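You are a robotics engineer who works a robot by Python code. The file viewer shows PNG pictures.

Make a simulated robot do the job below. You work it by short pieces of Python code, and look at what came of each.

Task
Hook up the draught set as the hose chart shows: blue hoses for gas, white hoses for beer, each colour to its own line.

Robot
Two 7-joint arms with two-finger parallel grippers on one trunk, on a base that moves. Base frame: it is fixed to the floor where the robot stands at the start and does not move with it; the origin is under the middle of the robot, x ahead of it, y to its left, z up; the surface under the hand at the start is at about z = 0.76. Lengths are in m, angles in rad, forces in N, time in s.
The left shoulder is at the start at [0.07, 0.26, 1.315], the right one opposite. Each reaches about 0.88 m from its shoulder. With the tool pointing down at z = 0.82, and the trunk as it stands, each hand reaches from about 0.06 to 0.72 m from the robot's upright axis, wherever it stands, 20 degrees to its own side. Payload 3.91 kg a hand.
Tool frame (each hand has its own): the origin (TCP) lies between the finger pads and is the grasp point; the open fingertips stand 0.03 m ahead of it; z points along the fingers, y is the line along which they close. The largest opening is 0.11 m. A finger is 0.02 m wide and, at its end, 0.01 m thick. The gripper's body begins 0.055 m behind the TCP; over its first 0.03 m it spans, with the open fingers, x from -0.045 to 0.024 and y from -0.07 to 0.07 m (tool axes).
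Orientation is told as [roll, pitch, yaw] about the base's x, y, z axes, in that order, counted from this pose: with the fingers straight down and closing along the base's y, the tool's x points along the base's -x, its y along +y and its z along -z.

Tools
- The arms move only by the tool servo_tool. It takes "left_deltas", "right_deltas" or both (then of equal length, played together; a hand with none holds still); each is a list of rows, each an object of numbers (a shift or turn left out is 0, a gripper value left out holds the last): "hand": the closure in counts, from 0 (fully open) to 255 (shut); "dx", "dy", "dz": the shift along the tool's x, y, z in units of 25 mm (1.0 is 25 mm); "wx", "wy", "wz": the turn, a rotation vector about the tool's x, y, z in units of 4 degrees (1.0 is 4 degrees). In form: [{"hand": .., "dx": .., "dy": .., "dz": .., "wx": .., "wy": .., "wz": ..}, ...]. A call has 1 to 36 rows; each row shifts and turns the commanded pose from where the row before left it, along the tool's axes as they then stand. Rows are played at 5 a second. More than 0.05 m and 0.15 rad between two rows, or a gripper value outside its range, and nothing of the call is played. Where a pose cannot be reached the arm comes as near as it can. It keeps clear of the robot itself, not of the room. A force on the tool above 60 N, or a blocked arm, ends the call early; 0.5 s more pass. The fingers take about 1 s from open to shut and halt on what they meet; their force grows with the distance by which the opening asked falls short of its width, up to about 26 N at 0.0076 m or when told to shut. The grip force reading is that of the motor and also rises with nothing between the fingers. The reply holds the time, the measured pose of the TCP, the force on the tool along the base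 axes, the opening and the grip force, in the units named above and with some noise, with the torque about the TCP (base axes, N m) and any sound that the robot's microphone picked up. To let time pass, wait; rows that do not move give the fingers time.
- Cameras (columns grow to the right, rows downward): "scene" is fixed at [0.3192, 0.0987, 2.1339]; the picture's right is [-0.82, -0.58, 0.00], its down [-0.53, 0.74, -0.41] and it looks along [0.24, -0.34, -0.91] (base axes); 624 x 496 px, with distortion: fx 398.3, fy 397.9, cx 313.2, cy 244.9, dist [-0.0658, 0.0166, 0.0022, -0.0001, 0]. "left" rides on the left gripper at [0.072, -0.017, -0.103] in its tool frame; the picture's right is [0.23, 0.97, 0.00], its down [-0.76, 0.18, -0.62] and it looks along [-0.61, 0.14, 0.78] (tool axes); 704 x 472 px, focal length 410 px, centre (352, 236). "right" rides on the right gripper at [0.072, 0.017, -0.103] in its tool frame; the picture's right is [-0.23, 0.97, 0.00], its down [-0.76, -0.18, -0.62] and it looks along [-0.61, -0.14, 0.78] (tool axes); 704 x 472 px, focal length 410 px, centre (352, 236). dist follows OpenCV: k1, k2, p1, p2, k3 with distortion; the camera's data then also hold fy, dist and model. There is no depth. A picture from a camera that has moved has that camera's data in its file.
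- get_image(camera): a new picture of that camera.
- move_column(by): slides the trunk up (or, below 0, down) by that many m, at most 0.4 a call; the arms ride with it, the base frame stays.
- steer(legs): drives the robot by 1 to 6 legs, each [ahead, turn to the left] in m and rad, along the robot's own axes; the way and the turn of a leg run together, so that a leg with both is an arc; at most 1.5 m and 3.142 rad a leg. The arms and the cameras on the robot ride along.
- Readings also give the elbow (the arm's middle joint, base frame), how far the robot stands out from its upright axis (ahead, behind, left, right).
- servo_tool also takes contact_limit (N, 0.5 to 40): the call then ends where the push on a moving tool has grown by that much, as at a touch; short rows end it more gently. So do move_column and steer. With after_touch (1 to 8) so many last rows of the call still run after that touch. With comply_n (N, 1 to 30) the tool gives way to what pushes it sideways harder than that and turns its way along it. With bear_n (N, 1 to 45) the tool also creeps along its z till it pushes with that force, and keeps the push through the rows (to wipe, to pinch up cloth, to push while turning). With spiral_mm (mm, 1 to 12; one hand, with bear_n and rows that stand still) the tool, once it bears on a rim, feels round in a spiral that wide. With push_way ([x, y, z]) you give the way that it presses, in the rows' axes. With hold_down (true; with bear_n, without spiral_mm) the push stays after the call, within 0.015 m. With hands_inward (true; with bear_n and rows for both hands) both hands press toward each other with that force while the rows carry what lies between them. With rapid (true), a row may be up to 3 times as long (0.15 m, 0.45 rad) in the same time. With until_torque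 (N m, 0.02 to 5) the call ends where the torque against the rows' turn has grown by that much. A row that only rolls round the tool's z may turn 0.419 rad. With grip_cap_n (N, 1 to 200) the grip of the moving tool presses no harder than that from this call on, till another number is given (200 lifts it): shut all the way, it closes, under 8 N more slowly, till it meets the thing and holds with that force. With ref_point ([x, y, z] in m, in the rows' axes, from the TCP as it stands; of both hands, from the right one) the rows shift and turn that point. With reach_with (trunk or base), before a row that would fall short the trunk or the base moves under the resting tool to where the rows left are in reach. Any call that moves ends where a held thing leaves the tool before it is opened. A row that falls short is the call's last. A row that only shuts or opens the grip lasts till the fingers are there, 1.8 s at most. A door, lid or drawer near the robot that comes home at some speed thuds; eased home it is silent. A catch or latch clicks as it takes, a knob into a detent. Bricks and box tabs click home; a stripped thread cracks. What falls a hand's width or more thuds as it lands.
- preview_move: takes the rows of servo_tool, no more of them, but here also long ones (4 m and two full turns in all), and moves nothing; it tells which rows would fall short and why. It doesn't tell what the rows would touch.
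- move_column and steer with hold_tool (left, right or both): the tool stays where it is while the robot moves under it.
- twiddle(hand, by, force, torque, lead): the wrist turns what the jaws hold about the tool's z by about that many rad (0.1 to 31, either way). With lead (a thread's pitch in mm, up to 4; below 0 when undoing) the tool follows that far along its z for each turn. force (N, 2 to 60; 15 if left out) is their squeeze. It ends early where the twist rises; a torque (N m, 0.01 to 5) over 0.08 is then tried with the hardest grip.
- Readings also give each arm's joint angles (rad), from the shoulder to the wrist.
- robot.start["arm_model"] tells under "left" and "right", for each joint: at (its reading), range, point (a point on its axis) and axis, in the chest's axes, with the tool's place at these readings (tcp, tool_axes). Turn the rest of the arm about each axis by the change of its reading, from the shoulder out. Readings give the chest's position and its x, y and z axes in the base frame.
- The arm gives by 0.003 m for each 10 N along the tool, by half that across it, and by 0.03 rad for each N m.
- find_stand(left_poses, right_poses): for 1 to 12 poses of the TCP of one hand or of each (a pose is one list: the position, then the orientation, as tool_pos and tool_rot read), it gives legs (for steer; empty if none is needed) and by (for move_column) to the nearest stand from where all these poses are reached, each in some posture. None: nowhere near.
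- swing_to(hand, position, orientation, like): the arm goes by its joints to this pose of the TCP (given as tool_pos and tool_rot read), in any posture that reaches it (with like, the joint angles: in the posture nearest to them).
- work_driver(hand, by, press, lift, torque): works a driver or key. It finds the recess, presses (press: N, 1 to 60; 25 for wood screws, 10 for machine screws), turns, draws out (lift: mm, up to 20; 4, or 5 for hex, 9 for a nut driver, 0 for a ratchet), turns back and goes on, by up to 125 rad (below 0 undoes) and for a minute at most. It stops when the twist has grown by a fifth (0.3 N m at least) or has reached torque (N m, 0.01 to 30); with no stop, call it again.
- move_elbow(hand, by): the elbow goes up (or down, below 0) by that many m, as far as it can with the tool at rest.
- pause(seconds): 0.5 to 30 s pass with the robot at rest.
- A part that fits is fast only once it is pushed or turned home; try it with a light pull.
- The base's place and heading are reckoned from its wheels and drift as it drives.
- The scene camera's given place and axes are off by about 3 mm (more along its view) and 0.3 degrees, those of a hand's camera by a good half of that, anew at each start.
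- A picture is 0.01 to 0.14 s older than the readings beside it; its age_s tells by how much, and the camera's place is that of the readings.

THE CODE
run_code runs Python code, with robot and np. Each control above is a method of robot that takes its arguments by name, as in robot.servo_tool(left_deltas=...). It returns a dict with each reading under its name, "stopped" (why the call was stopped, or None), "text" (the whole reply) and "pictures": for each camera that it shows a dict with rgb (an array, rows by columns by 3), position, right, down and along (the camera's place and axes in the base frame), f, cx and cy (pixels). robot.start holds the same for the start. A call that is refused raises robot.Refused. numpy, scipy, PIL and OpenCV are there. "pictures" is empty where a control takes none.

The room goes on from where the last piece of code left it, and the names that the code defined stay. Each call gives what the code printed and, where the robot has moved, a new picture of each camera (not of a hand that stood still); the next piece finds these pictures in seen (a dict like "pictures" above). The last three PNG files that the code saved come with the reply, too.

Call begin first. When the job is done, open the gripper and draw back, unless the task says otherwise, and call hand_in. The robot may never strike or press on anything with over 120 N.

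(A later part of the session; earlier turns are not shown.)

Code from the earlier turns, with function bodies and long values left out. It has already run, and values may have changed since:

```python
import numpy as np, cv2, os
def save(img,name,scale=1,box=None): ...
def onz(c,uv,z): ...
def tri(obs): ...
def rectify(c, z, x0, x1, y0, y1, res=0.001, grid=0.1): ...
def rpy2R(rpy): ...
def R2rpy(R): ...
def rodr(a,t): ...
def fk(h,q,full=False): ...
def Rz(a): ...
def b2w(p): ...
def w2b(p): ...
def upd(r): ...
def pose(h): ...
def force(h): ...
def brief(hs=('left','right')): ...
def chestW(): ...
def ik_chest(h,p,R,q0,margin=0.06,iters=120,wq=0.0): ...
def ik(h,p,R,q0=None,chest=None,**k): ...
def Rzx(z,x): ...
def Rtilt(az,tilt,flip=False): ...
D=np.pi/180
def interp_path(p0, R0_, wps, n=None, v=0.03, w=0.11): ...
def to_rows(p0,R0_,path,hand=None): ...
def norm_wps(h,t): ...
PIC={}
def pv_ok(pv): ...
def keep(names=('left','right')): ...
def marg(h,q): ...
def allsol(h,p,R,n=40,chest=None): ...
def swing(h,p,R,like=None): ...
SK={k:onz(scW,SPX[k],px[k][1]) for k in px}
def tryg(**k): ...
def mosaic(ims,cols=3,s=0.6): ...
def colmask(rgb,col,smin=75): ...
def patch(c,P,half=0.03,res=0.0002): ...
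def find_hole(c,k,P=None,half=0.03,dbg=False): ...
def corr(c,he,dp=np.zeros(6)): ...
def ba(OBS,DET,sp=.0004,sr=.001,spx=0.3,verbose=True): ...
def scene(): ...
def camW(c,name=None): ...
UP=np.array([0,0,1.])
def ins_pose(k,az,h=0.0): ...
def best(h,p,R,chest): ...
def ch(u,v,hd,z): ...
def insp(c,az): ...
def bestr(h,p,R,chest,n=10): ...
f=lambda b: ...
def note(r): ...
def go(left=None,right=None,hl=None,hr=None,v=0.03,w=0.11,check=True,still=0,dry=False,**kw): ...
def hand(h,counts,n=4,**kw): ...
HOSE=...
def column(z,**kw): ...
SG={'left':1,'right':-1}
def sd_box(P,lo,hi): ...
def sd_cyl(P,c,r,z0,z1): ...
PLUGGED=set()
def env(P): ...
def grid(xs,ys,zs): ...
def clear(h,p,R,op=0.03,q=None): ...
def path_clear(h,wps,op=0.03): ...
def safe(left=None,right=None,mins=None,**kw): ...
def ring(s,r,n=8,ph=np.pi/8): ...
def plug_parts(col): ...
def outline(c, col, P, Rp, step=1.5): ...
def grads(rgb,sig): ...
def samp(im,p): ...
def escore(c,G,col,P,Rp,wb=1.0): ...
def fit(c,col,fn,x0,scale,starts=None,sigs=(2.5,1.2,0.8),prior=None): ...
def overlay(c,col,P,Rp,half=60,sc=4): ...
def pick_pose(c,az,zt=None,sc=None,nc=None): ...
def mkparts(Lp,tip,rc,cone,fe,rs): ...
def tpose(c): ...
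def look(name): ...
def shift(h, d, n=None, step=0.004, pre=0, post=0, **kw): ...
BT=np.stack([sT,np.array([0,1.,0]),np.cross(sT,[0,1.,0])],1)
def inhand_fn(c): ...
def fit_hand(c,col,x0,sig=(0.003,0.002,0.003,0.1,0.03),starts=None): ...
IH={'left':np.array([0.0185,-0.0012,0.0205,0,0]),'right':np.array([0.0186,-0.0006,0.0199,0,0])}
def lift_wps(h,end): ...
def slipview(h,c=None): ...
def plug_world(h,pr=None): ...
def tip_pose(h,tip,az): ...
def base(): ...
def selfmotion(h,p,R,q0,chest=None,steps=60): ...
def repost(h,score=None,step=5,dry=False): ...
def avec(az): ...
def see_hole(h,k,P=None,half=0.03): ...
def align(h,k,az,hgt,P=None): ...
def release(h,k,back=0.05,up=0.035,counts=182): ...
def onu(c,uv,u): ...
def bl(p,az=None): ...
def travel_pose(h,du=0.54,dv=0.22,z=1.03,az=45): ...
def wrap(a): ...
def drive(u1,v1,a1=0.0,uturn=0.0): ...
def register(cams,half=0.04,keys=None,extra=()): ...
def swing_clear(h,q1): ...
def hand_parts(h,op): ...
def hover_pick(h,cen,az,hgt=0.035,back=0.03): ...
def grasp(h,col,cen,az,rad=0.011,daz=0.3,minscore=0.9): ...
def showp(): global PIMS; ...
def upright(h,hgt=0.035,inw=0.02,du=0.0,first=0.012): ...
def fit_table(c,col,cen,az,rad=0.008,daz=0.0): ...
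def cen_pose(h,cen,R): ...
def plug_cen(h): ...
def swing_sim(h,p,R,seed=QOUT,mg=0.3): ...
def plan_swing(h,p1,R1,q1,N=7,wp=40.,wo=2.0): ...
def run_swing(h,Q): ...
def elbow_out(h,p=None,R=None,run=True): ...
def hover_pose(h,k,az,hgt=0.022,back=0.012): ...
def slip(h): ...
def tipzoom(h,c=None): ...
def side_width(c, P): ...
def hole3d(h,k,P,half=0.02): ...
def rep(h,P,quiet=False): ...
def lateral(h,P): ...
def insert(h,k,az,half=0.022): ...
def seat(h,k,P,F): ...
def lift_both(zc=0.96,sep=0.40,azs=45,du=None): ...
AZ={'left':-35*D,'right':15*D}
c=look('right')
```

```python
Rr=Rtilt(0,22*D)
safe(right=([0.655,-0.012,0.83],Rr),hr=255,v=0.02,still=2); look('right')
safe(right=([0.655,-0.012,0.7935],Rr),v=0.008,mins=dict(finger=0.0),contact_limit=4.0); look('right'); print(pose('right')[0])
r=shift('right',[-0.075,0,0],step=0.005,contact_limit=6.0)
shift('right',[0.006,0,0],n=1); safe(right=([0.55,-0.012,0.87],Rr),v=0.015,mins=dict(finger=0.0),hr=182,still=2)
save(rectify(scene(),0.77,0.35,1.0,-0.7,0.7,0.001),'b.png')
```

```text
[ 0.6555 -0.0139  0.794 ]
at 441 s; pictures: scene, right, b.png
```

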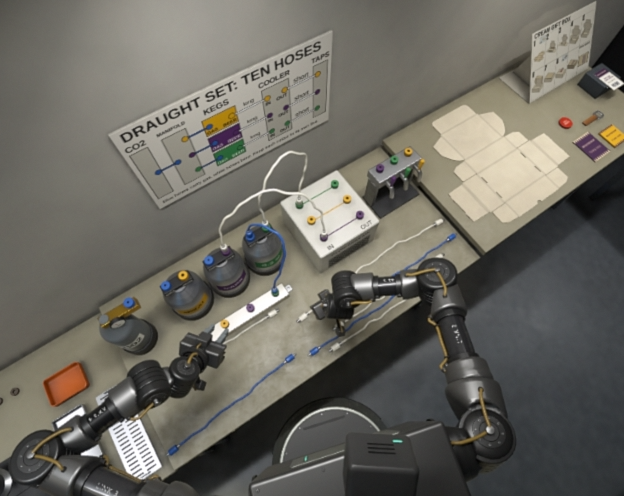

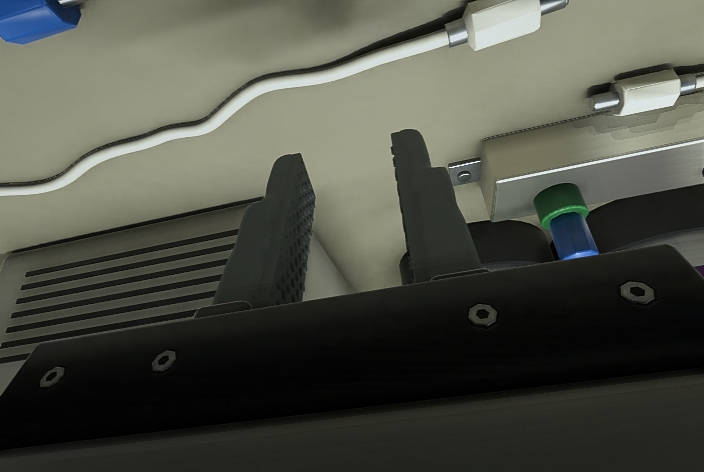

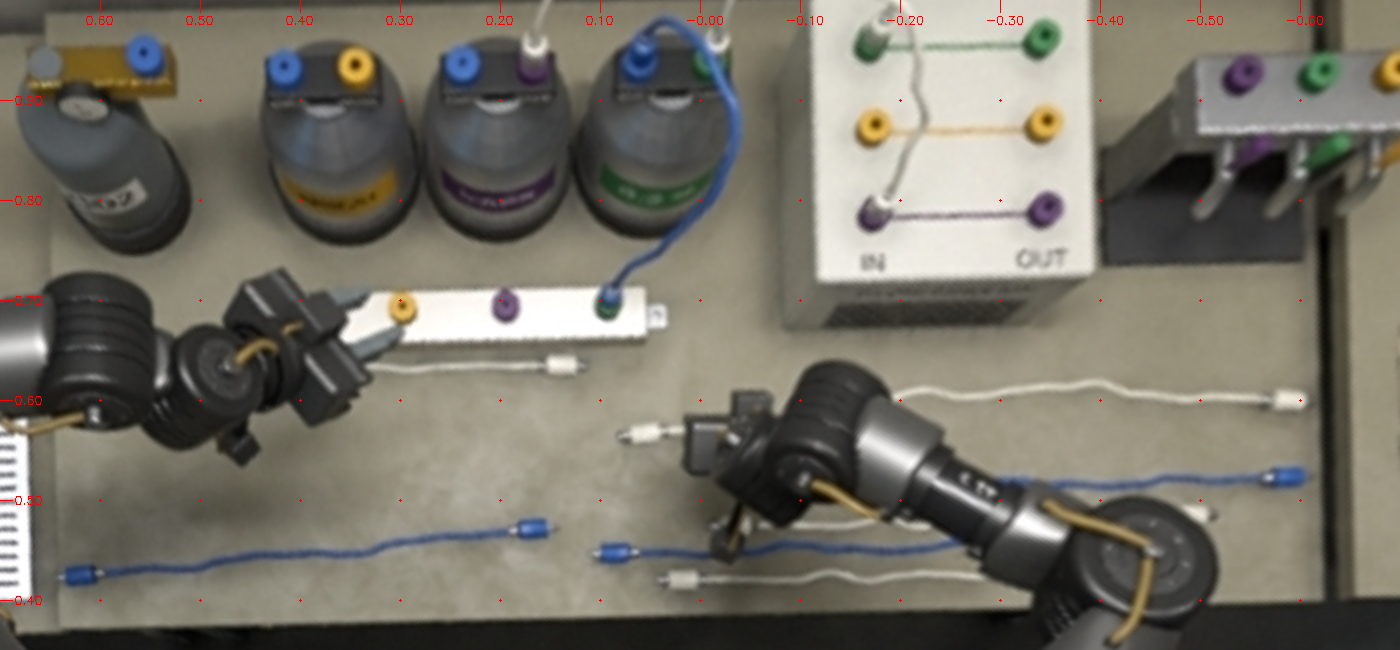

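```python
def to_travel(z=1.02):
    W={}
    for h in SG:
        p,R=pose(h); T=travel_pose(h,z=z); W[h]=[(np.r_[p[:2],max(p[2],0.95)],R),T] if p[2]<0.93 else [T]
    safe(**W)
def survey(vl,vr,u=0.56,z=0.99):
    a=base()[2]
    safe(left=([u,vl,z],Rtilt(a-20*D,20*D)),right=([u,vr,z],Rtilt(a+20*D,20*D)),still=2)
    register([look('left'),look('right')])
column(1.33); to_travel()
drive(-0.04,0.39,4*D)
survey(0.56,0.24,0.54); brief()
```

```text
base [-0.036  0.383  0.069]
register ['mB', 'mY', 'mB', 'mY', 'mP'] shift mm [-5.9  2.6] turn deg -0.27 resid [[-1.3, 1.0], [-1.6, 1.1], [1.0, -0.8], [0.9, -0.7], [0.9, -0.7]]
base [-0.042  0.386  0.065]
left p [0.533  0.561  0.9906] z [ 0.326 -0.096 -0.94 ] x [-0.903  0.262 -0.34 ] F [-0.5 -0.5  0. ] open 0.0322 gf 0.0 q [ 1.46  0.42 -1.69  1.66 -1.18 -0.38  2.41] elb [0.36 0.8  1.28]
right p [0.534  0.2415 0.9898] z [ 0.316  0.132 -0.94 ] x [-0.859 -0.381 -0.342] F [-0.3  0.2 -0.7] open 0.0312 gf 0.1 q [ 1.44  0.55 -1.67  1.78 -1.19 -0.41  2.37] elb [ 0.39 -0.02  1.28]
t 458.4 stopped None chest z 1.3297
at 458 s; pictures: scene, right, left
```

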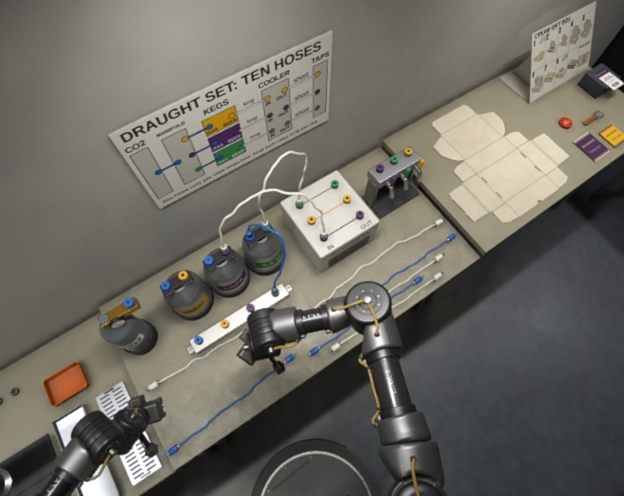

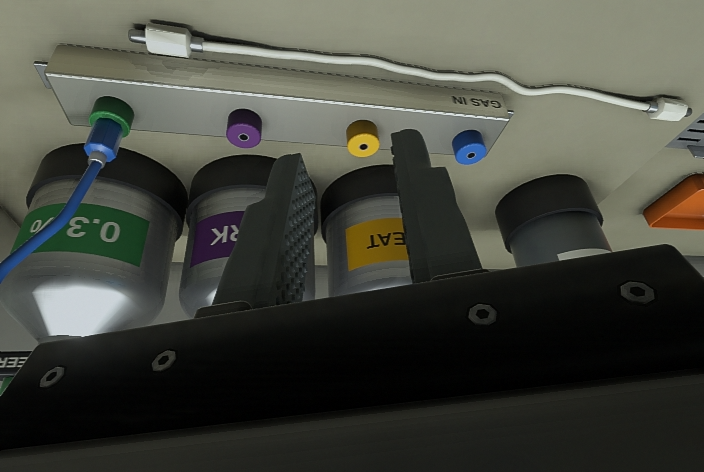

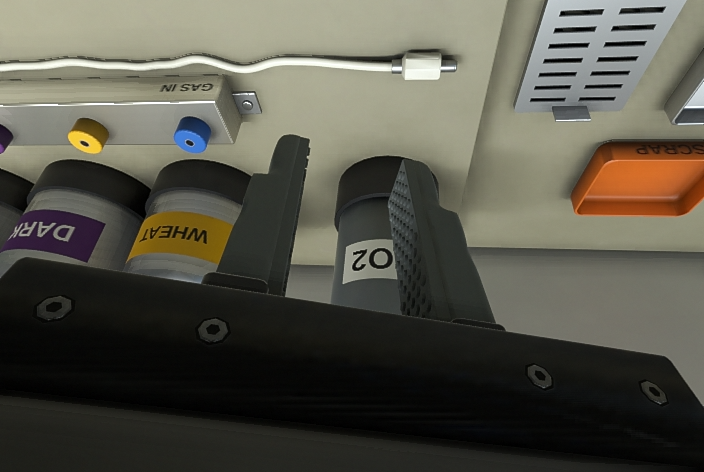

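```python
cL,cR=HOSE['B3']
try:
    safe(left=([0.48,0.66,0.93],Rtilt(-60*D,10*D)))
    hover_pick('right',cR,-86*D); brief(('right',))
    grasp('right','B',cR,-86*D)
    upright('right'); brief(('right',))
    hover_pick('left',cL,93*D); brief(('left',))
    grasp('left','B',cL,93*D)
finally: showp()
brief()
```

```text
right p [0.4715 0.1874 0.824 ] z [ 0.044 -0.702 -0.711] x [ 0.047 -0.709  0.703] F [ 0.3  1.1 -0.4] open 0.0312 gf 0.1 q [ 1.23 -0.17 -2.44  0.93 -1.47 -0.08  1.28] elb [0.38 0.23 1.19]
t 465.5 stopped None chest z 1.331
right plug [0.4732 0.1663] -84.6 score 1.24
right plug [0.4725 0.1662] -84.4 score 1.16
  >> stopped in row 7 (right hand): the force on the tool changed by as much as was asked; the commanded pose now lies on the row's line, as far along as the tool got
touch dz mm -1.0 True
in hand [ 0.0182 -0.0009  0.0201] [ 0.0182 -0.0009  0.02  ] [0.9998 0.0162 0.0075] opening 0.0181 score 1.07
right p [0.4707 0.1857 0.8319] z [-0.     0.003 -1.   ] x [ 0.097 -0.995 -0.003] F [-0.5 -0.5 -0.9] open 0.0181 gf 26.3 q [ 1.36  0.44 -2.11  1.52 -0.93 -0.16  1.03] elb [0.4  0.02 1.24]
t 474.9 stopped None chest z 1.3302
left p [0.4259 0.6012 0.824 ] z [-0.036  0.707 -0.707] x [-0.032  0.706  0.708] F [-0.2 -0.3  0.9] open 0.0322 gf 0.1 q [ 1.22 -0.28 -2.5   0.92 -1.48  0.02  1.36] elb [0.35 0.55 1.18]
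t 478.2 stopped None chest z 1.3303
left plug [0.4255 0.6221] 96.0 score 1.15
left plug [0.4253 0.6222] 96.1 score 1.16
  >> stopped in row 7 (left hand): the force on the tool changed by as much as was asked; the commanded pose now lies on the row's line, as far along as the tool got
touch dz mm 0.6 True
in hand [ 0.0201 -0.0007  0.0202] [ 0.0201 -0.0008  0.0201] [ 0.9999 -0.0113 -0.0025] opening 0.0179 score 1.02
left p [0.429  0.6032 0.7896] z [-0.077  0.701 -0.709] x [-0.08   0.704  0.705] F [-0.3 -1.1  0.1] open 0.0179 gf 26.1 q [ 1.06 -0.34 -2.58  0.56 -1.45  0.08  1.21] elb [0.32 0.53 1.14]
right p [0.4706 0.1853 0.8318] z [-0.001  0.001 -1.   ] x [ 0.097 -0.995 -0.001] F [-0.2  0.5  0.2] open 0.0181 gf 26.3 q [ 1.36  0.44 -2.12  1.51 -0.93 -0.16  1.03] elb [0.39 0.01 1.24]
t 484.5 stopped None chest z 1.3303
at 485 s; pictures: scene, right, left, a.png
```

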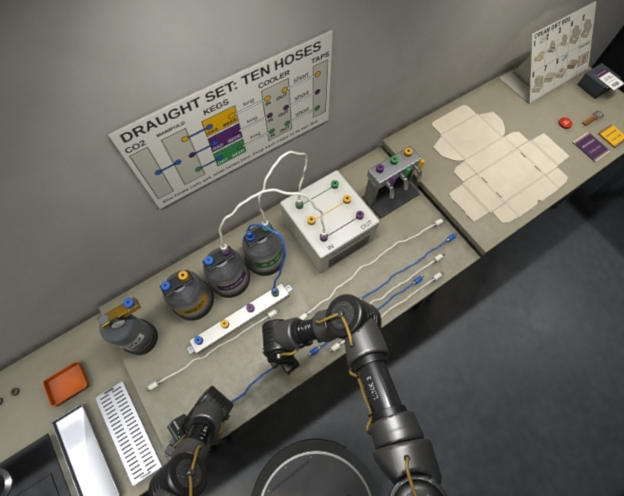

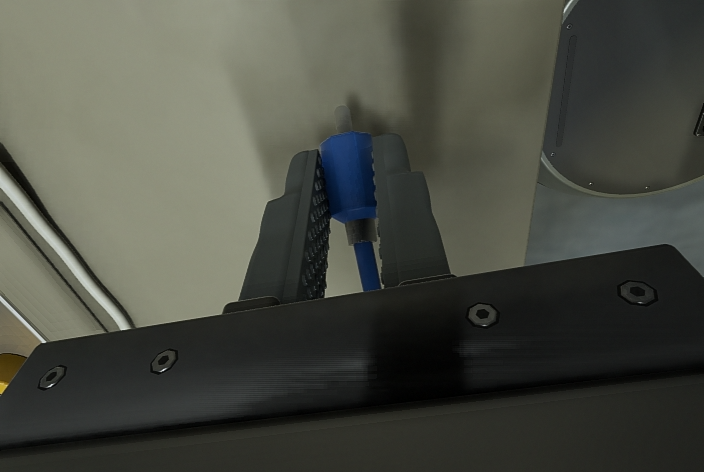

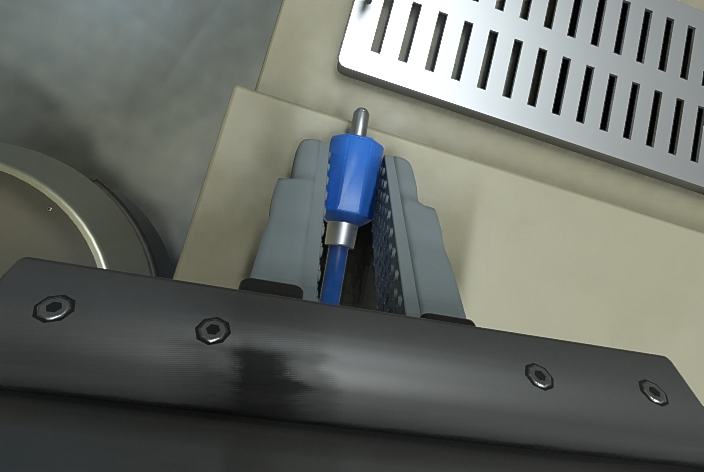

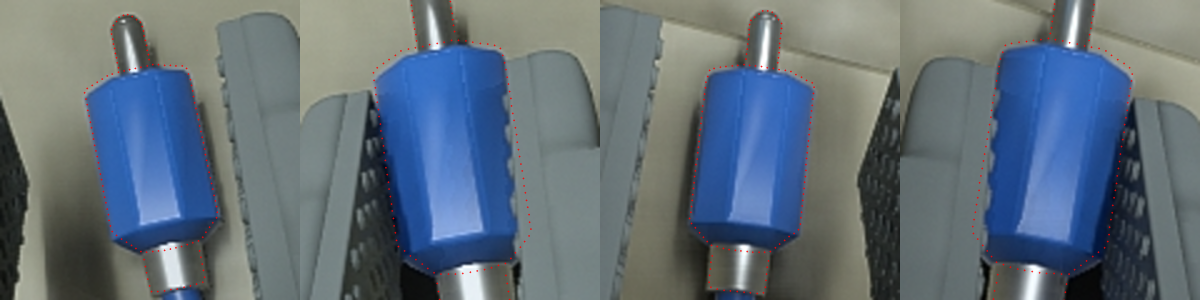

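```python
print('round thing',onz(PIC['left'],[[100,250],[60,180]],0.25),'base',base())
upright('left')
lift_both(0.96,0.28,du=0.53); brief()
safe(left=cen_pose('left',[0.53,0.53,1.03],Rtilt(-35*D,45*D)),right=cen_pose('right',[0.52,0.30,0.95],Rtilt(25*D,45*D)),v=0.02,w=0.08)
drive(0.065,base()[1],-12*D); column(1.27,hold_tool='both'); brief()
```

```text
round thing [[0.1402 0.5451 0.25  ]
 [0.0537 0.6288 0.25  ]] base (np.float64(-0.04208428309425301), np.float64(0.3860263005955415), np.float64(0.06544955871480262))
{'left': array([ 1.35,  0.35, -2.09,  1.55, -0.97, -0.19,  1.24]), 'right': array([ 1.36,  0.44, -2.11,  1.52, -0.93, -0.16,  1.03])}
left p [0.5156 0.549  0.9803] z [ 0.536 -0.464 -0.705] x [-0.532  0.463 -0.709] F [-0.1  0.1 -0.8] open 0.0179 gf 25.5 q [ 1.26  0.7  -1.74  1.89 -0.44 -0.51  1.59] elb [0.29 0.89 1.24]
right p [0.5168 0.2384 0.9773] z [ 0.466  0.535 -0.705] x [-0.465 -0.531 -0.709] F [-0.4  0.8 -1.3] open 0.0181 gf 26.5 q [ 1.25  0.86 -1.76  1.94 -0.39 -0.41  1.49] elb [ 0.32 -0.12  1.24]
t 491.2 stopped None chest z 1.3323
base [ 0.069  0.363 -0.212]
left p [0.6428 0.3662 1.0503] z [ 0.449 -0.542 -0.71 ] x [-0.452  0.548 -0.704] F [ 1.3  0.3 -1.1] open 0.0179 gf 25.8 q [ 1.57  0.68 -1.67  2.08 -0.83 -0.53  2.1 ] elb [0.54 0.74 1.27]
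right p [0.5654 0.13   0.9683] z [ 0.699  0.115 -0.706] x [-0.696 -0.119 -0.708] F [ 0.8  0.5 -0.9] open 0.0181 gf 26.1 q [ 1.36  0.59 -1.68  2.13 -0.97 -0.95  2.42] elb [ 0.36 -0.15  1.2 ]
t 497.5 stopped None chest z 1.2722
at 497 s; pictures: scene, right, left
```

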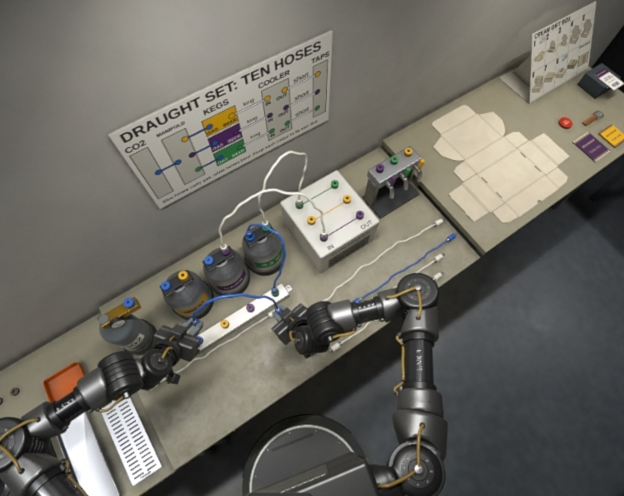

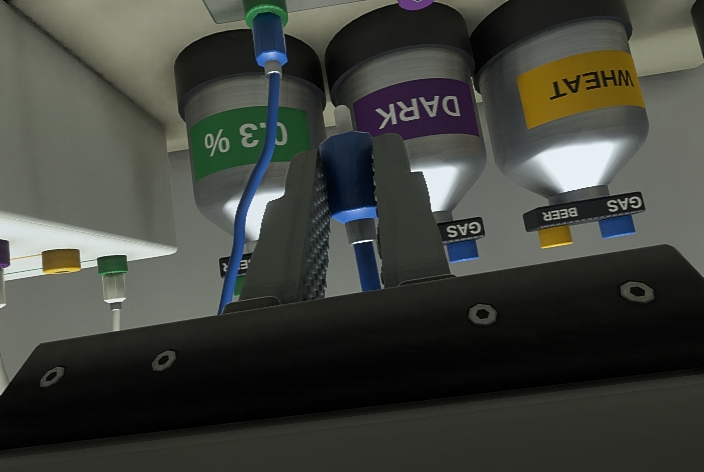

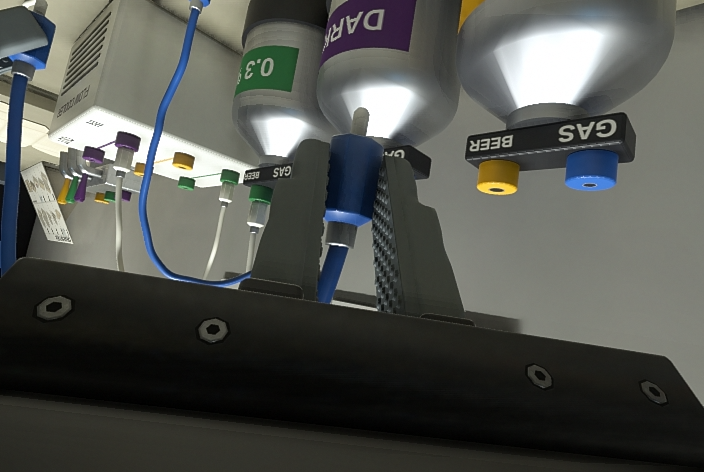

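```python
def gas_pair(km,kk,azr=3*D,azl=-50*D):
    m=SK[km]; k=SK[kk]
    safe(left=cen_pose('left',k+[-0.11,0.10,0.06],Rtilt(azl,45*D)),right=[cen_pose('right',m+[-0.055,-0.005,0.085],Rtilt(azr,45*D)),hover_pose('right',km,azr)],v=0.02,w=0.08,still=3)
    slip('left'); slip('right')
    ok,P=insert('right',km,azr)
    if not ok: return
    release('right',km,back=0.07,up=0.03)
    safe(right=(m+[-0.135,-0.07,0.13],Rtilt(azr+5*D,45*D)),left=[tip_pose('left',k+[-0.04,0.045,0.035],azl),hover_pose('left',kk,azl)],v=0.02,w=0.08,still=3)
    ok,P=insert('left',kk,azl)
    if ok: release('left',kk,back=0.07,up=0.04)
try: gas_pair('mP','kPg')
finally: showp()
brief()
```

```text
mP size [ 3.8  6.  -2.1] z [ 4.1  6.  -2.2] q 0.89 off 0.07 tip-hole [-15.8  -4.7  24.4]
mP size [ 3.9  5.5 -1.3] z [ 5.7  5.4 -2.2] q 0.85 off 0.10 tip-hole [-0.8  1.2  7.3]
mP size [ 3.1  6.1 -2. ] z [ 3.4  6.1 -2.2] q 0.88 off 0.13 tip-hole [0.1 0.6 8.1]
  >> stopped in row 11 (right hand): the force on the tool changed by as much as was asked; the commanded pose now lies on the row's line, as far along as the tool got
   d [ 1.5 -2.2 -5.2] F [-0.2  0.1  0.2]
   socket-tip [-1.5  0.6 -0. ] r 14.19 q 0.86
  >> heard: snap
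   push (mm,N) [(-5.1, 4.8), (-6.5, 4.8), (-8.6, 9.4), (-8.3, 10.8), (-12.8, 9.6), (-13.1, 11.2)]
   pull [(-14.2, 4.9), (-14.5, -2.1), (-12.9, -8.2)] HOLDS mP
kPg size [ 1.7  5.4 -2. ] z [ 0.6  6.4 -1.2] q 0.97 off -0.13 tip-hole [-9.3  3.7 23.3]
kPg size [ 1.5  5.4 -0.3] z [ 2.7  4.3 -1.2] q 0.98 off -0.07 tip-hole [-1.   1.2  7.2]
kPg size [ 2.1  4.7 -1. ] z [ 2.3  4.5 -1.2] q 0.98 off -0.10 tip-hole [ 0.3 -0.6  8. ]
  >> stopped in row 11 (left hand): the force on the tool changed by as much as was asked; the commanded pose now lies on the row's line, as far along as the tool got
   d [-0.1  0.2 -5.8] F [-0.  -0.3  0.1]
   socket-tip [-0.8  0.5  0. ] r 14.13 q 0.97
  >> heard: snap
   push (mm,N) [(-5.8, 3.6), (-8.5, 5.4), (-9.7, 9.1), (-9.2, 10.1), (-10.6, 12.4), (-13.6, 9.8)]
   pull [(-14.5, 3.1), (-13.1, 0.2), (-14.6, -4.2)] HOLDS kPg
left p [0.7755 0.306  1.0563] z [ 0.45  -0.542 -0.71 ] x [-0.458  0.543 -0.704] F [-0.  -0.2 -0.9] open 0.0319 gf 0.0 q [ 1.55  0.45 -1.61  1.47 -0.76 -0.26  1.81] elb [0.57 0.67 1.26]
right p [0.5451 0.1249 0.9438] z [ 0.701  0.088 -0.707] x [-0.7   -0.1   -0.707] F [ 0.8 -0.   0.3] open 0.032 gf 0.2 q [ 1.33  0.6  -1.74  2.16 -0.92 -1.04  2.43] elb [ 0.35 -0.15  1.19]
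t 558.1 stopped None chest z 1.2694
at 558 s; pictures: scene, right, left, a.png
```

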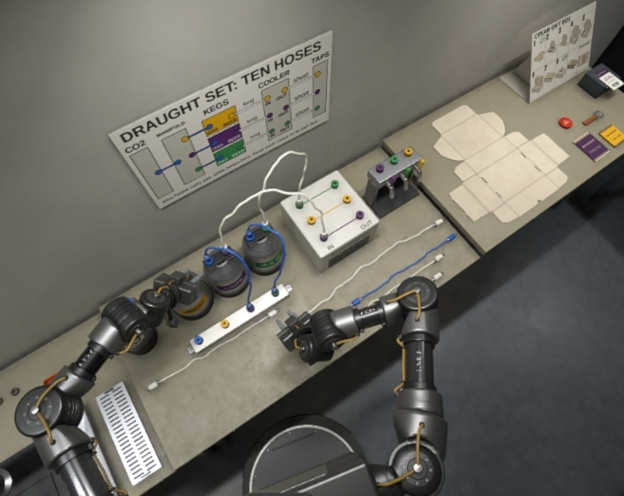

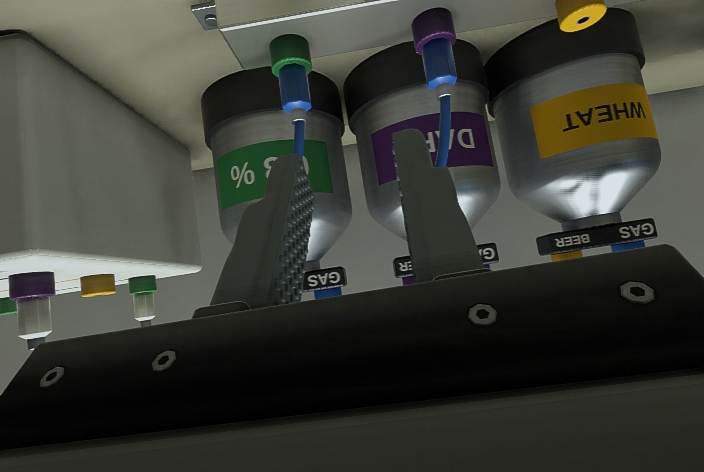

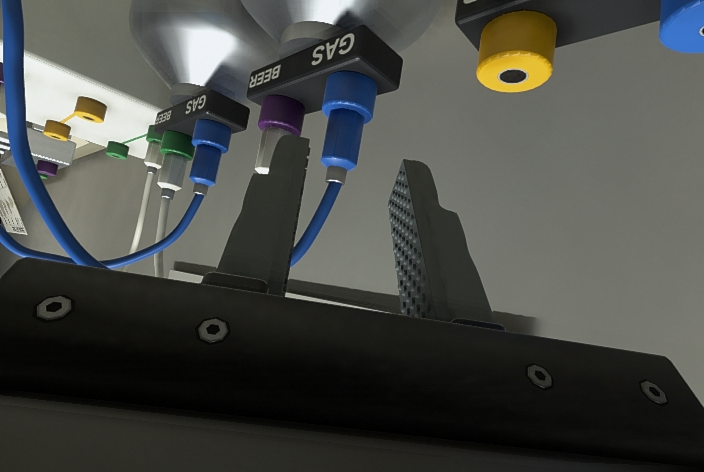

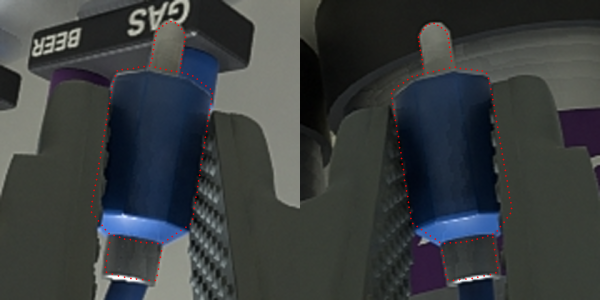

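```python
_env0=env
def env(P):
    o=_env0(P)
    for k in PLUGGED:
        s=SK[k]
        if k[0]=='m': o['hose_'+k]=np.minimum(sd_cyl(P,s,0.008,s[2],s[2]+0.15),sd_cyl(P,s+[0.02,-0.025,0],0.03,s[2]+0.15,s[2]+0.29))
        else: o['hose_'+k]=sd_cyl(P,s,0.008,s[2],s[2]+0.12)
    return o
safe(left=[([0.68,0.42,1.09],Rtilt(-50*D,45*D)),([0.60,0.46,1.05],Rtilt(-55*D,45*D))])
column(1.33); to_travel()
drive(0.06,-0.266,0.0)
safe(left=([0.62,-0.12,1.07],Rtilt(-25*D,25*D)),right=([0.64,-0.46,1.07],Rtilt(10*D,25*D)),still=2)
register([look('left'),look('right')]); brief()
save(rectify(scene(),0.77,0.35,1.0,-0.7,0.7,0.001),'b.png')
```

```text
base [ 0.075 -0.268  0.011]
register ['oP', 'oP', 'oY', 'oG', 'tG'] shift mm [-25.1  -4.4] turn deg -1.55 resid [[-0.9, -1.8], [0.2, 0.7], [0.5, 0.6], [0.8, 0.5], [-0.2, -0.1]]
base [ 0.05  -0.272 -0.016]
left p [ 0.5977 -0.1395  1.0691] z [ 0.379 -0.193 -0.905] x [-0.811  0.402 -0.425] F [-0.6 -0.2  0.3] open 0.0319 gf 0.1 q [ 1.58  0.53 -1.65  1.97 -1.24 -0.39  2.51] elb [0.47 0.14 1.34]
right p [ 0.6109 -0.4796  1.0693] z [ 0.414  0.062 -0.908] x [-0.899 -0.13  -0.419] F [-0.9 -0.7  0. ] open 0.032 gf 0.1 q [ 1.64  0.58 -1.74  1.95 -1.26 -0.4   2.74] elb [ 0.45 -0.72  1.35]
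t 579.1 stopped None chest z 1.334
at 579 s; pictures: scene, right, left, b.png
```

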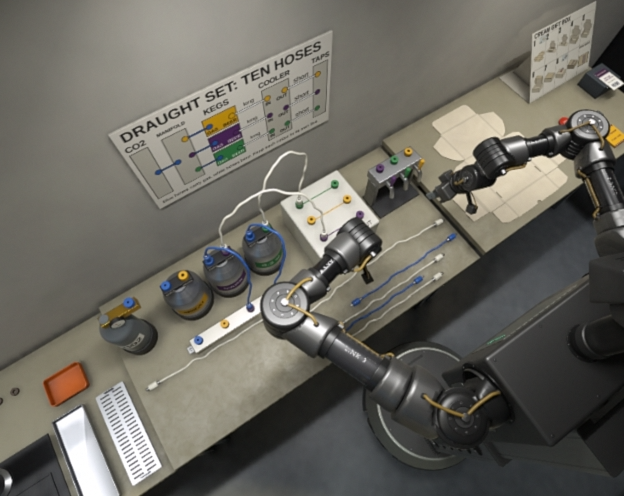

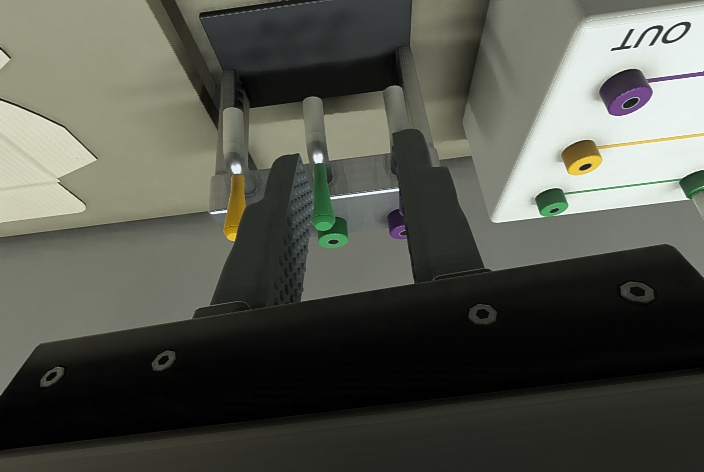

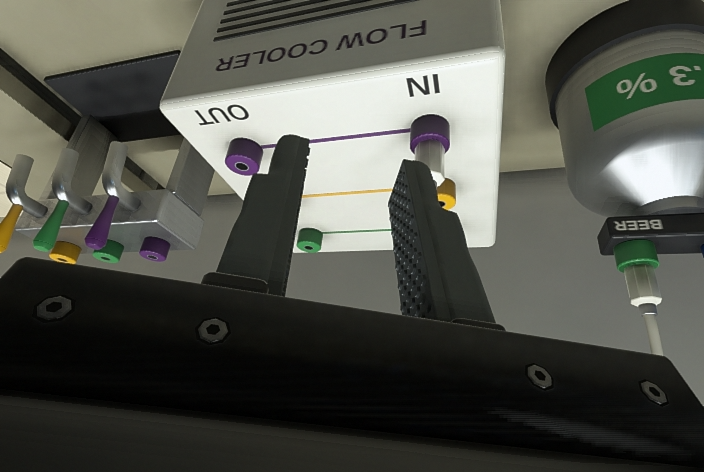

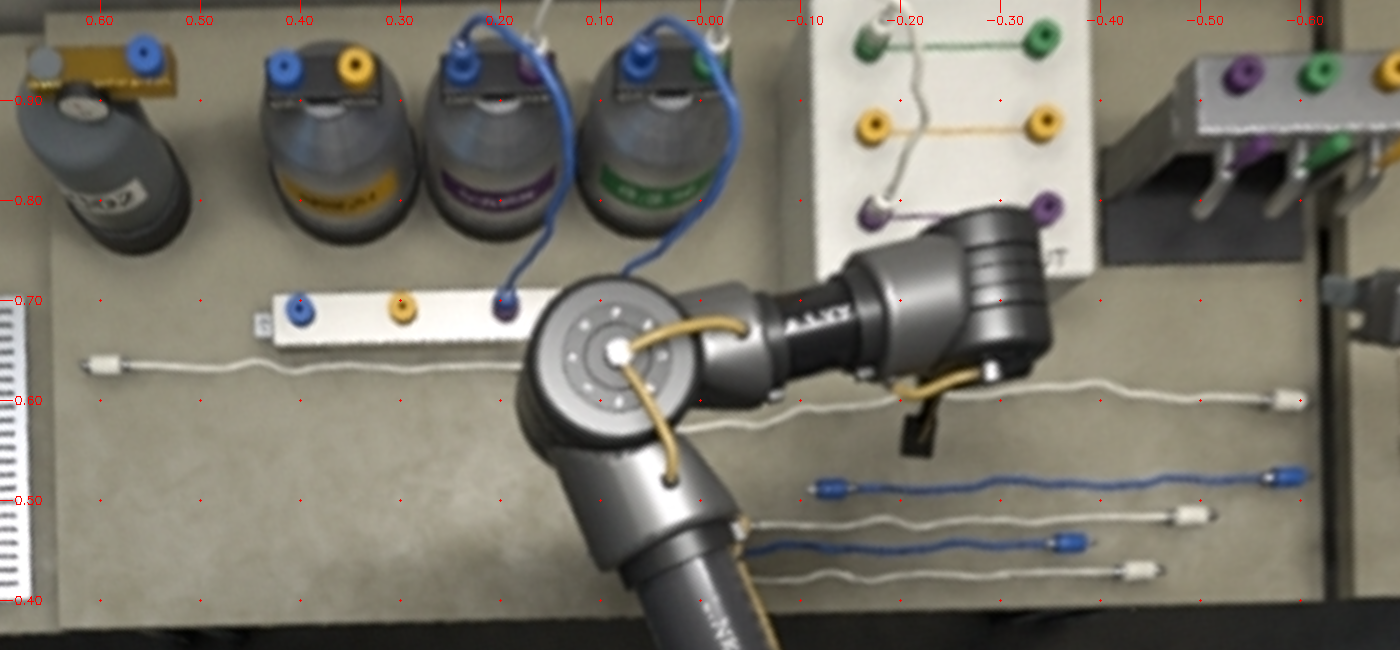

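```python
print('green handle top',tri([(PIC['right'],(324,226)),(PIC['left'],(42,249))]))
column(1.31)
cL,cR=(0.567,0.058),HOSE['W2'][1]
try:
    safe(left=([0.54,-0.02,0.97],Rtilt(-60*D,15*D)),right=([0.56,-0.55,0.97],Rtilt(60*D,15*D)))
    hover_pick('left',cL,97*D); hover_pick('right',cR,-91*D); brief()
    grasp('left','W',cL,97*D)
    grasp('right','W',cR,-91*D)
finally: showp()
brief()
```

```text
green handle top (array([ 0.7909, -0.4781,  0.9916]), [array([0.1, 0.8]), array([ 0. , -0.6])])
left p [0.5705 0.0389 0.8228] z [-0.084  0.7   -0.709] x [-0.085  0.704  0.705] F [-0.6 -0.3 -0.2] open 0.0319 gf 0.1 q [ 1.27  0.03 -2.38  0.95 -1.47 -0.09  1.23] elb [ 0.48 -0.03  1.18]
right p [ 0.5994 -0.5718  0.825 ] z [-0.009 -0.71  -0.705] x [-0.005 -0.705  0.71 ] F [0.4 0.4 0.2] open 0.032 gf 0.1 q [ 1.23 -0.07 -2.35  0.73 -1.46 -0.17  1.01] elb [ 0.47 -0.49  1.17]
t 589.6 stopped None chest z 1.3143
left plug [0.5656 0.0594] 96.2 score 1.41
left plug [0.5652 0.059 ] 96.3 score 1.42
  >> stopped in row 7 (left hand): the force on the tool changed by as much as was asked; the commanded pose now lies on the row's line, as far along as the tool got
touch dz mm -0.5 True
in hand [ 0.0179 -0.0014  0.0182] [ 0.0181 -0.0013  0.0191] [1.     0.0053 0.0049] opening 0.0179 score 1.20
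right plug [ 0.5986 -0.5837] -94.1 score 1.25
right plug [ 0.5994 -0.5833] -94.4 score 1.26
  >> stopped in row 11 (right hand): the force on the tool changed by as much as was asked; the commanded pose now lies on the row's line, as far along as the tool got
touch dz mm -2.1 True
in hand [ 0.0173 -0.0004  0.0191] [ 0.0175 -0.0005  0.0195] [ 1.     -0.0013 -0.0069] opening 0.0176 score 1.10
left p [0.5677 0.0412 0.7885] z [-0.078  0.707 -0.703] x [-0.081  0.698  0.711] F [-0.4  0.3  0.3] open 0.0179 gf 26.2 q [ 1.18 -0.02 -2.42  0.78 -1.41 -0.09  1.16] elb [ 0.47 -0.05  1.15]
right p [ 0.5985 -0.5667  0.7885] z [-0.046 -0.701 -0.712] x [-0.057 -0.71   0.702] F [-0.7  0.9  0.3] open 0.0176 gf 26.3 q [ 1.05 -0.22 -2.58  0.25 -1.38  0.09  0.84] elb [ 0.42 -0.44  1.11]
t 603.7 stopped None chest z 1.3134
at 604 s; pictures: scene, right, left, a.png
```

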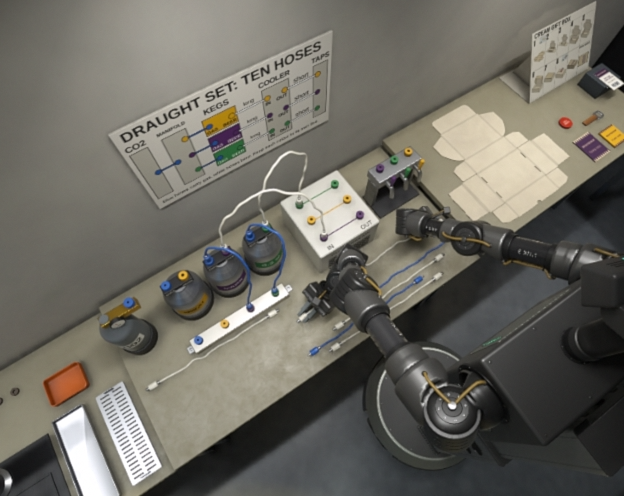

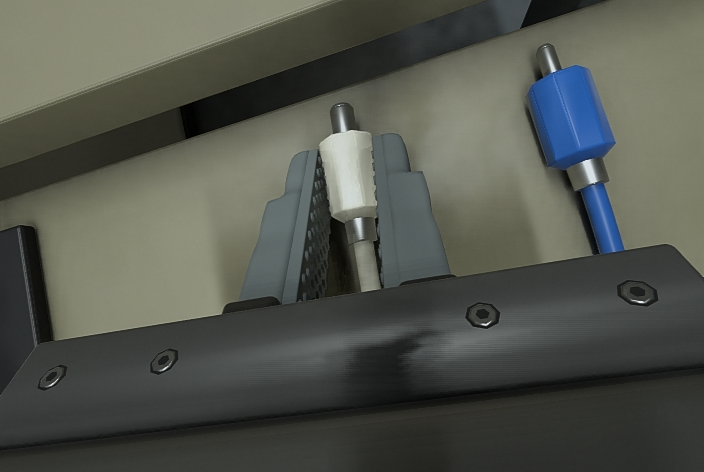

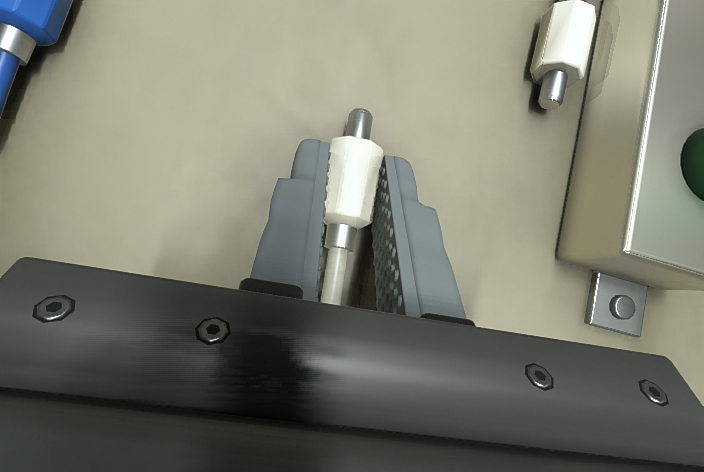

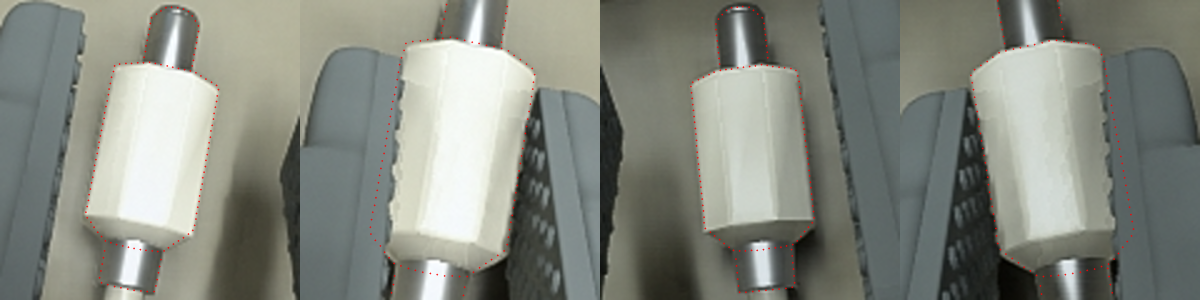

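```python
def set_n(h,n0):
    c=PIC[h]; p,R=c['pose']; cam=BT.T@R.T@(c['position']-p); loc=IH[h][:3]
    IH[h][:3]=cam+(loc-cam)*(n0-cam[2])/(loc[2]-cam[2])
for h in SG: set_n(h,0.0199)
_env1=env
def env(P):
    o=_env1(P); o['handles']=sd_box(P,(0.735,-0.58,0.85),(0.785,-0.425,0.995)); return o
lift_both(0.98,0.40,du=0.56); brief()
safe(left=cen_pose('left',bl([0.54,0.19,1.02]),Rtilt(-45*D,45*D)),right=cen_pose('right',bl([0.54,-0.19,1.02]),Rtilt(45*D,45*D)),v=0.02)
drive(0.0,0.08,0.0); brief()
```

```text
{'left': array([ 1.48,  0.66, -2.08,  1.6 , -1.  , -0.09,  1.06]), 'right': array([ 1.42,  0.54, -1.95,  1.42, -1.1 , -0.07,  0.95])}
left p [ 0.5467 -0.0474  1.0007] z [ 0.494 -0.508 -0.706] x [-0.494  0.505 -0.708] F [0.7 0.2 0. ] open 0.0179 gf 25.9 q [ 1.38  1.08 -1.82  2.19 -0.43 -0.43  1.55] elb [0.33 0.3  1.26]
right p [ 0.5461 -0.4753  0.9989] z [ 0.507  0.496 -0.705] x [-0.504 -0.492 -0.71 ] F [ 0.1 -0.3 -0.7] open 0.0176 gf 25.8 q [ 1.26  0.98 -1.64  2.19 -0.55 -0.51  1.6 ] elb [ 0.34 -0.83  1.23]
t 610.9 stopped None chest z 1.3048
base [ 0.021  0.073 -0.054]
left p [0.5582 0.2524 1.035 ] z [ 0.482 -0.518 -0.707] x [-0.477  0.521 -0.708] F [ 0.7  0.1 -0.8] open 0.0179 gf 25.4 q [ 1.49  0.96 -1.81  2.15 -0.54 -0.42  1.7 ] elb [0.36 0.61 1.28]
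right p [ 0.5343 -0.158   1.0361] z [ 0.516  0.478 -0.71 ] x [-0.522 -0.481 -0.704] F [-0.6  0.5 -0.6] open 0.0176 gf 26.3 q [ 1.37  0.98 -1.63  2.14 -0.64 -0.4   1.67] elb [ 0.3  -0.5   1.26]
t 623.5 stopped None chest z 1.3093
at 624 s; pictures: scene, right, left
```

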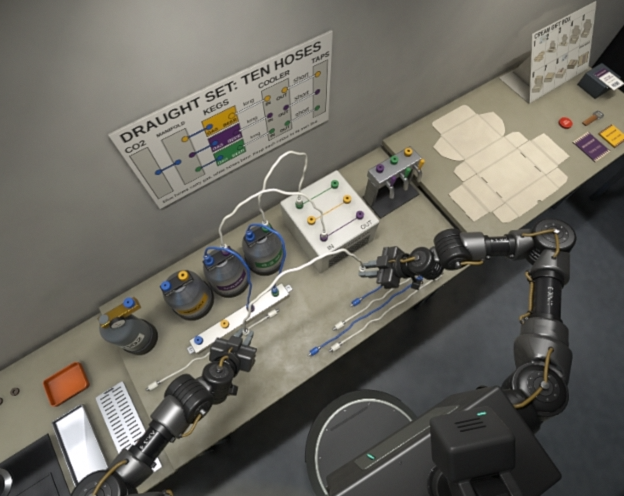

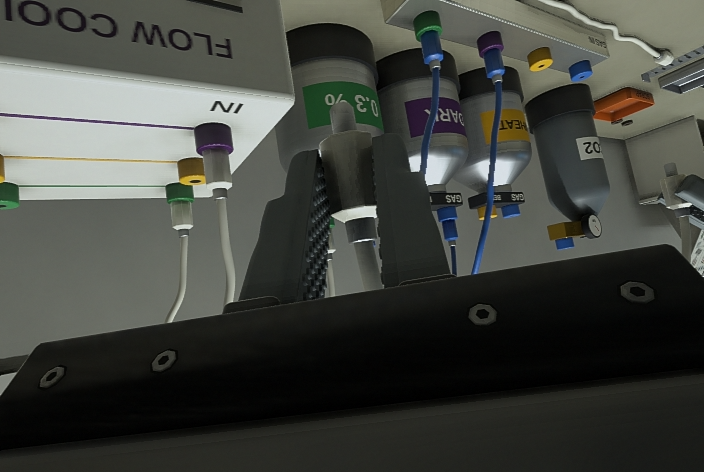

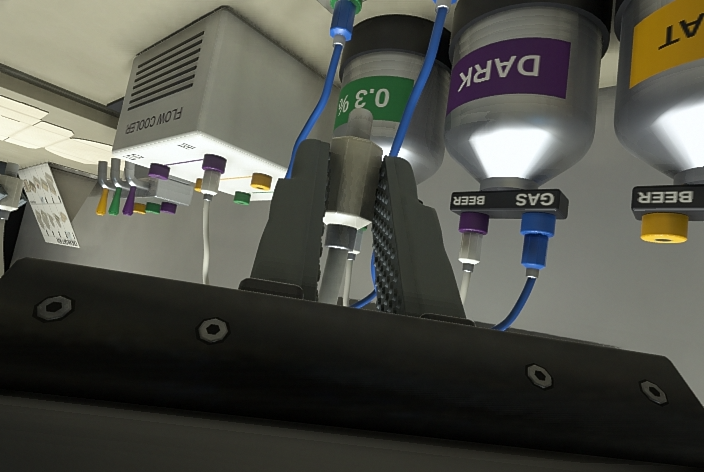

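```python
safe(left=cen_pose('left',[0.56,0.29,0.99],Rtilt(-10*D,22*D)),right=cen_pose('right',[0.58,-0.15,1.03],Rtilt(20*D,35*D)),v=0.02,w=0.08,still=2)
register([look('left'),look('right')])
v0=base()[1]
for hd in (0,6,12):
    for z in (1.24,1.32):
        C=ch(0.065,v0,hd*D,z)
        print(hd,z,[f(best('right',*tip_pose('right',SK['iY']+UP*dz,az*D),C)) for az in (65,78) for dz in (-0.02,0.1,0.19)],[f(best('left',*tip_pose('left',SK['kYb']+UP*dz,-25*D),C)) for dz in (-0.02,0.14)])
```

```text
register ['mB', 'oP', 'oY', 'oG'] shift mm [-11.2   3.7] turn deg -0.04 resid [[0.2, -1.8], [-0.0, 0.4], [0.0, 0.4], [0.1, 0.4]]
base [ 0.01   0.077 -0.054]
0 1.24 [0.58, 0.45, 0.45, 0.49, 0.46, 0.47] [0.57, 0.45]
0 1.32 [0.73, 0.5, 0.45, 0.45, 0.46, 0.46] [0.45, 0.45]
6 1.24 [0.59, 0.45, 0.45, 0.5, 0.45, 0.45] [0.59, 0.45]
6 1.32 [0.75, 0.51, 0.45, 0.62, 0.45, 0.45] [0.45, 0.45]
12 1.24 [0.61, 0.45, 0.45, 0.5, 0.45, 0.45] [0.61, 0.45]
12 1.32 [0.78, 0.52, 0.45, 0.68, 0.45, 0.45] [0.45, 0.45]
at 627 s; pictures: scene, right, left
```

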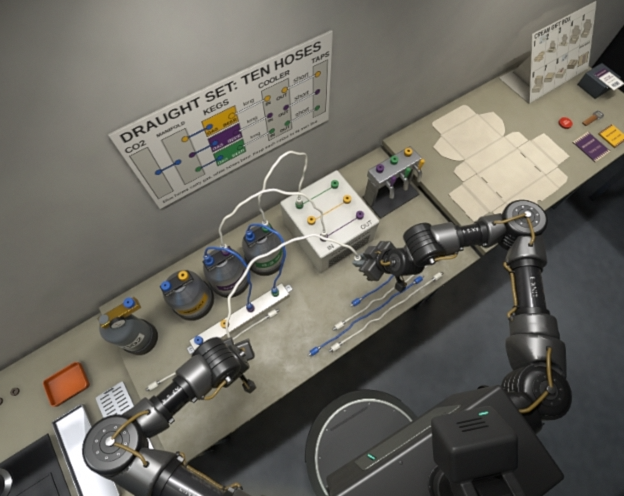

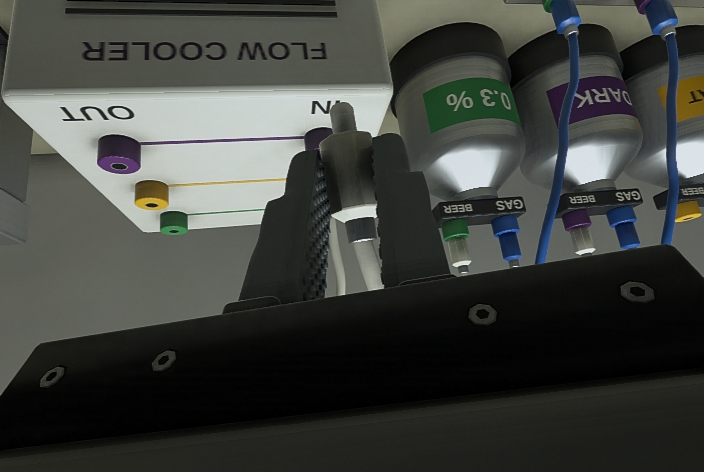

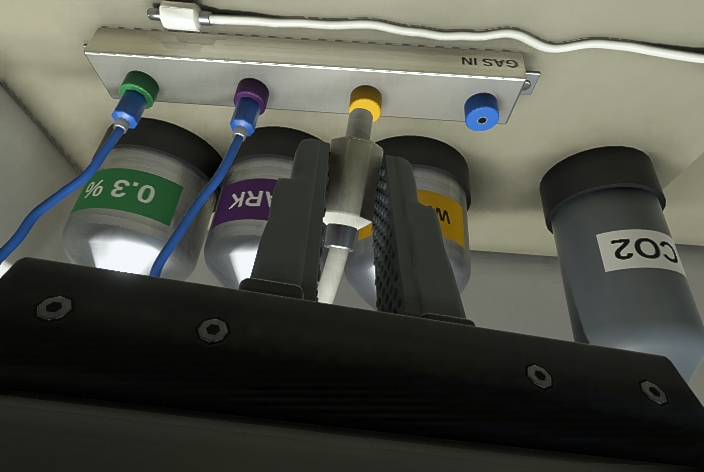

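```python
AZ={'left':-40*D,'right':80*D}
safe(left=cen_pose('left',[0.57,0.28,1.07],Rtilt(-50*D,45*D)),right=cen_pose('right',[0.57,-0.15,1.07],Rtilt(60*D,45*D)),v=0.02,w=0.08)
column(1.38)
safe(left=cen_pose('left',[0.60,0.28,1.18],Rtilt(-50*D,45*D)),right=cen_pose('right',[0.60,-0.16,1.18],Rtilt(65*D,45*D)),v=0.02,w=0.08)
drive(0.055,base()[1],2*D); brief()
safe(left=cen_pose('left',[0.72,0.28,1.19],Rtilt(-45*D,45*D)),right=cen_pose('right',[0.71,-0.17,1.19],Rtilt(75*D,45*D)),v=0.015,w=0.08,still=2)
brief()
save(scene()['rgb'],'b.png',3,(150,120,420,330))
```

```text
base [0.055 0.081 0.04 ]
left p [0.6158 0.3483 1.1971] z [ 0.493 -0.504 -0.709] x [-0.502  0.5   -0.705] F [ 0.4  0.3 -0.4] open 0.0179 gf 25.6 q [ 1.67  1.03 -1.71  2.03 -0.73 -0.1   1.71] elb [0.33 0.66 1.41]
right p [ 0.6598 -0.124   1.1969] z [ 0.234  0.666 -0.709] x [-0.24  -0.667 -0.705] F [-1.6  0.6 -0.5] open 0.0176 gf 25.7 q [ 1.57  0.91 -1.55  1.74 -0.83  0.25  1.31] elb [ 0.4  -0.45  1.38]
t 635.4 stopped None chest z 1.3859
left p [0.7034 0.2931 1.2097] z [ 0.507 -0.496 -0.705] x [-0.497  0.499 -0.71 ] F [0.8 0.3 0.1] open 0.0179 gf 26.1 q [ 1.69  0.76 -1.71  1.71 -0.72 -0.04  1.71] elb [0.4  0.59 1.41]
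right p [ 0.7014 -0.1886  1.2094] z [ 0.186  0.686 -0.704] x [-0.181 -0.68  -0.71 ] F [0.1 0.3 0.2] open 0.0176 gf 25.7 q [ 1.64  0.88 -1.61  1.4  -0.94  0.54  1.02] elb [ 0.41 -0.44  1.4 ]
t 638.6 stopped None chest z 1.3815
at 639 s; pictures: scene, right, left, b.png
```

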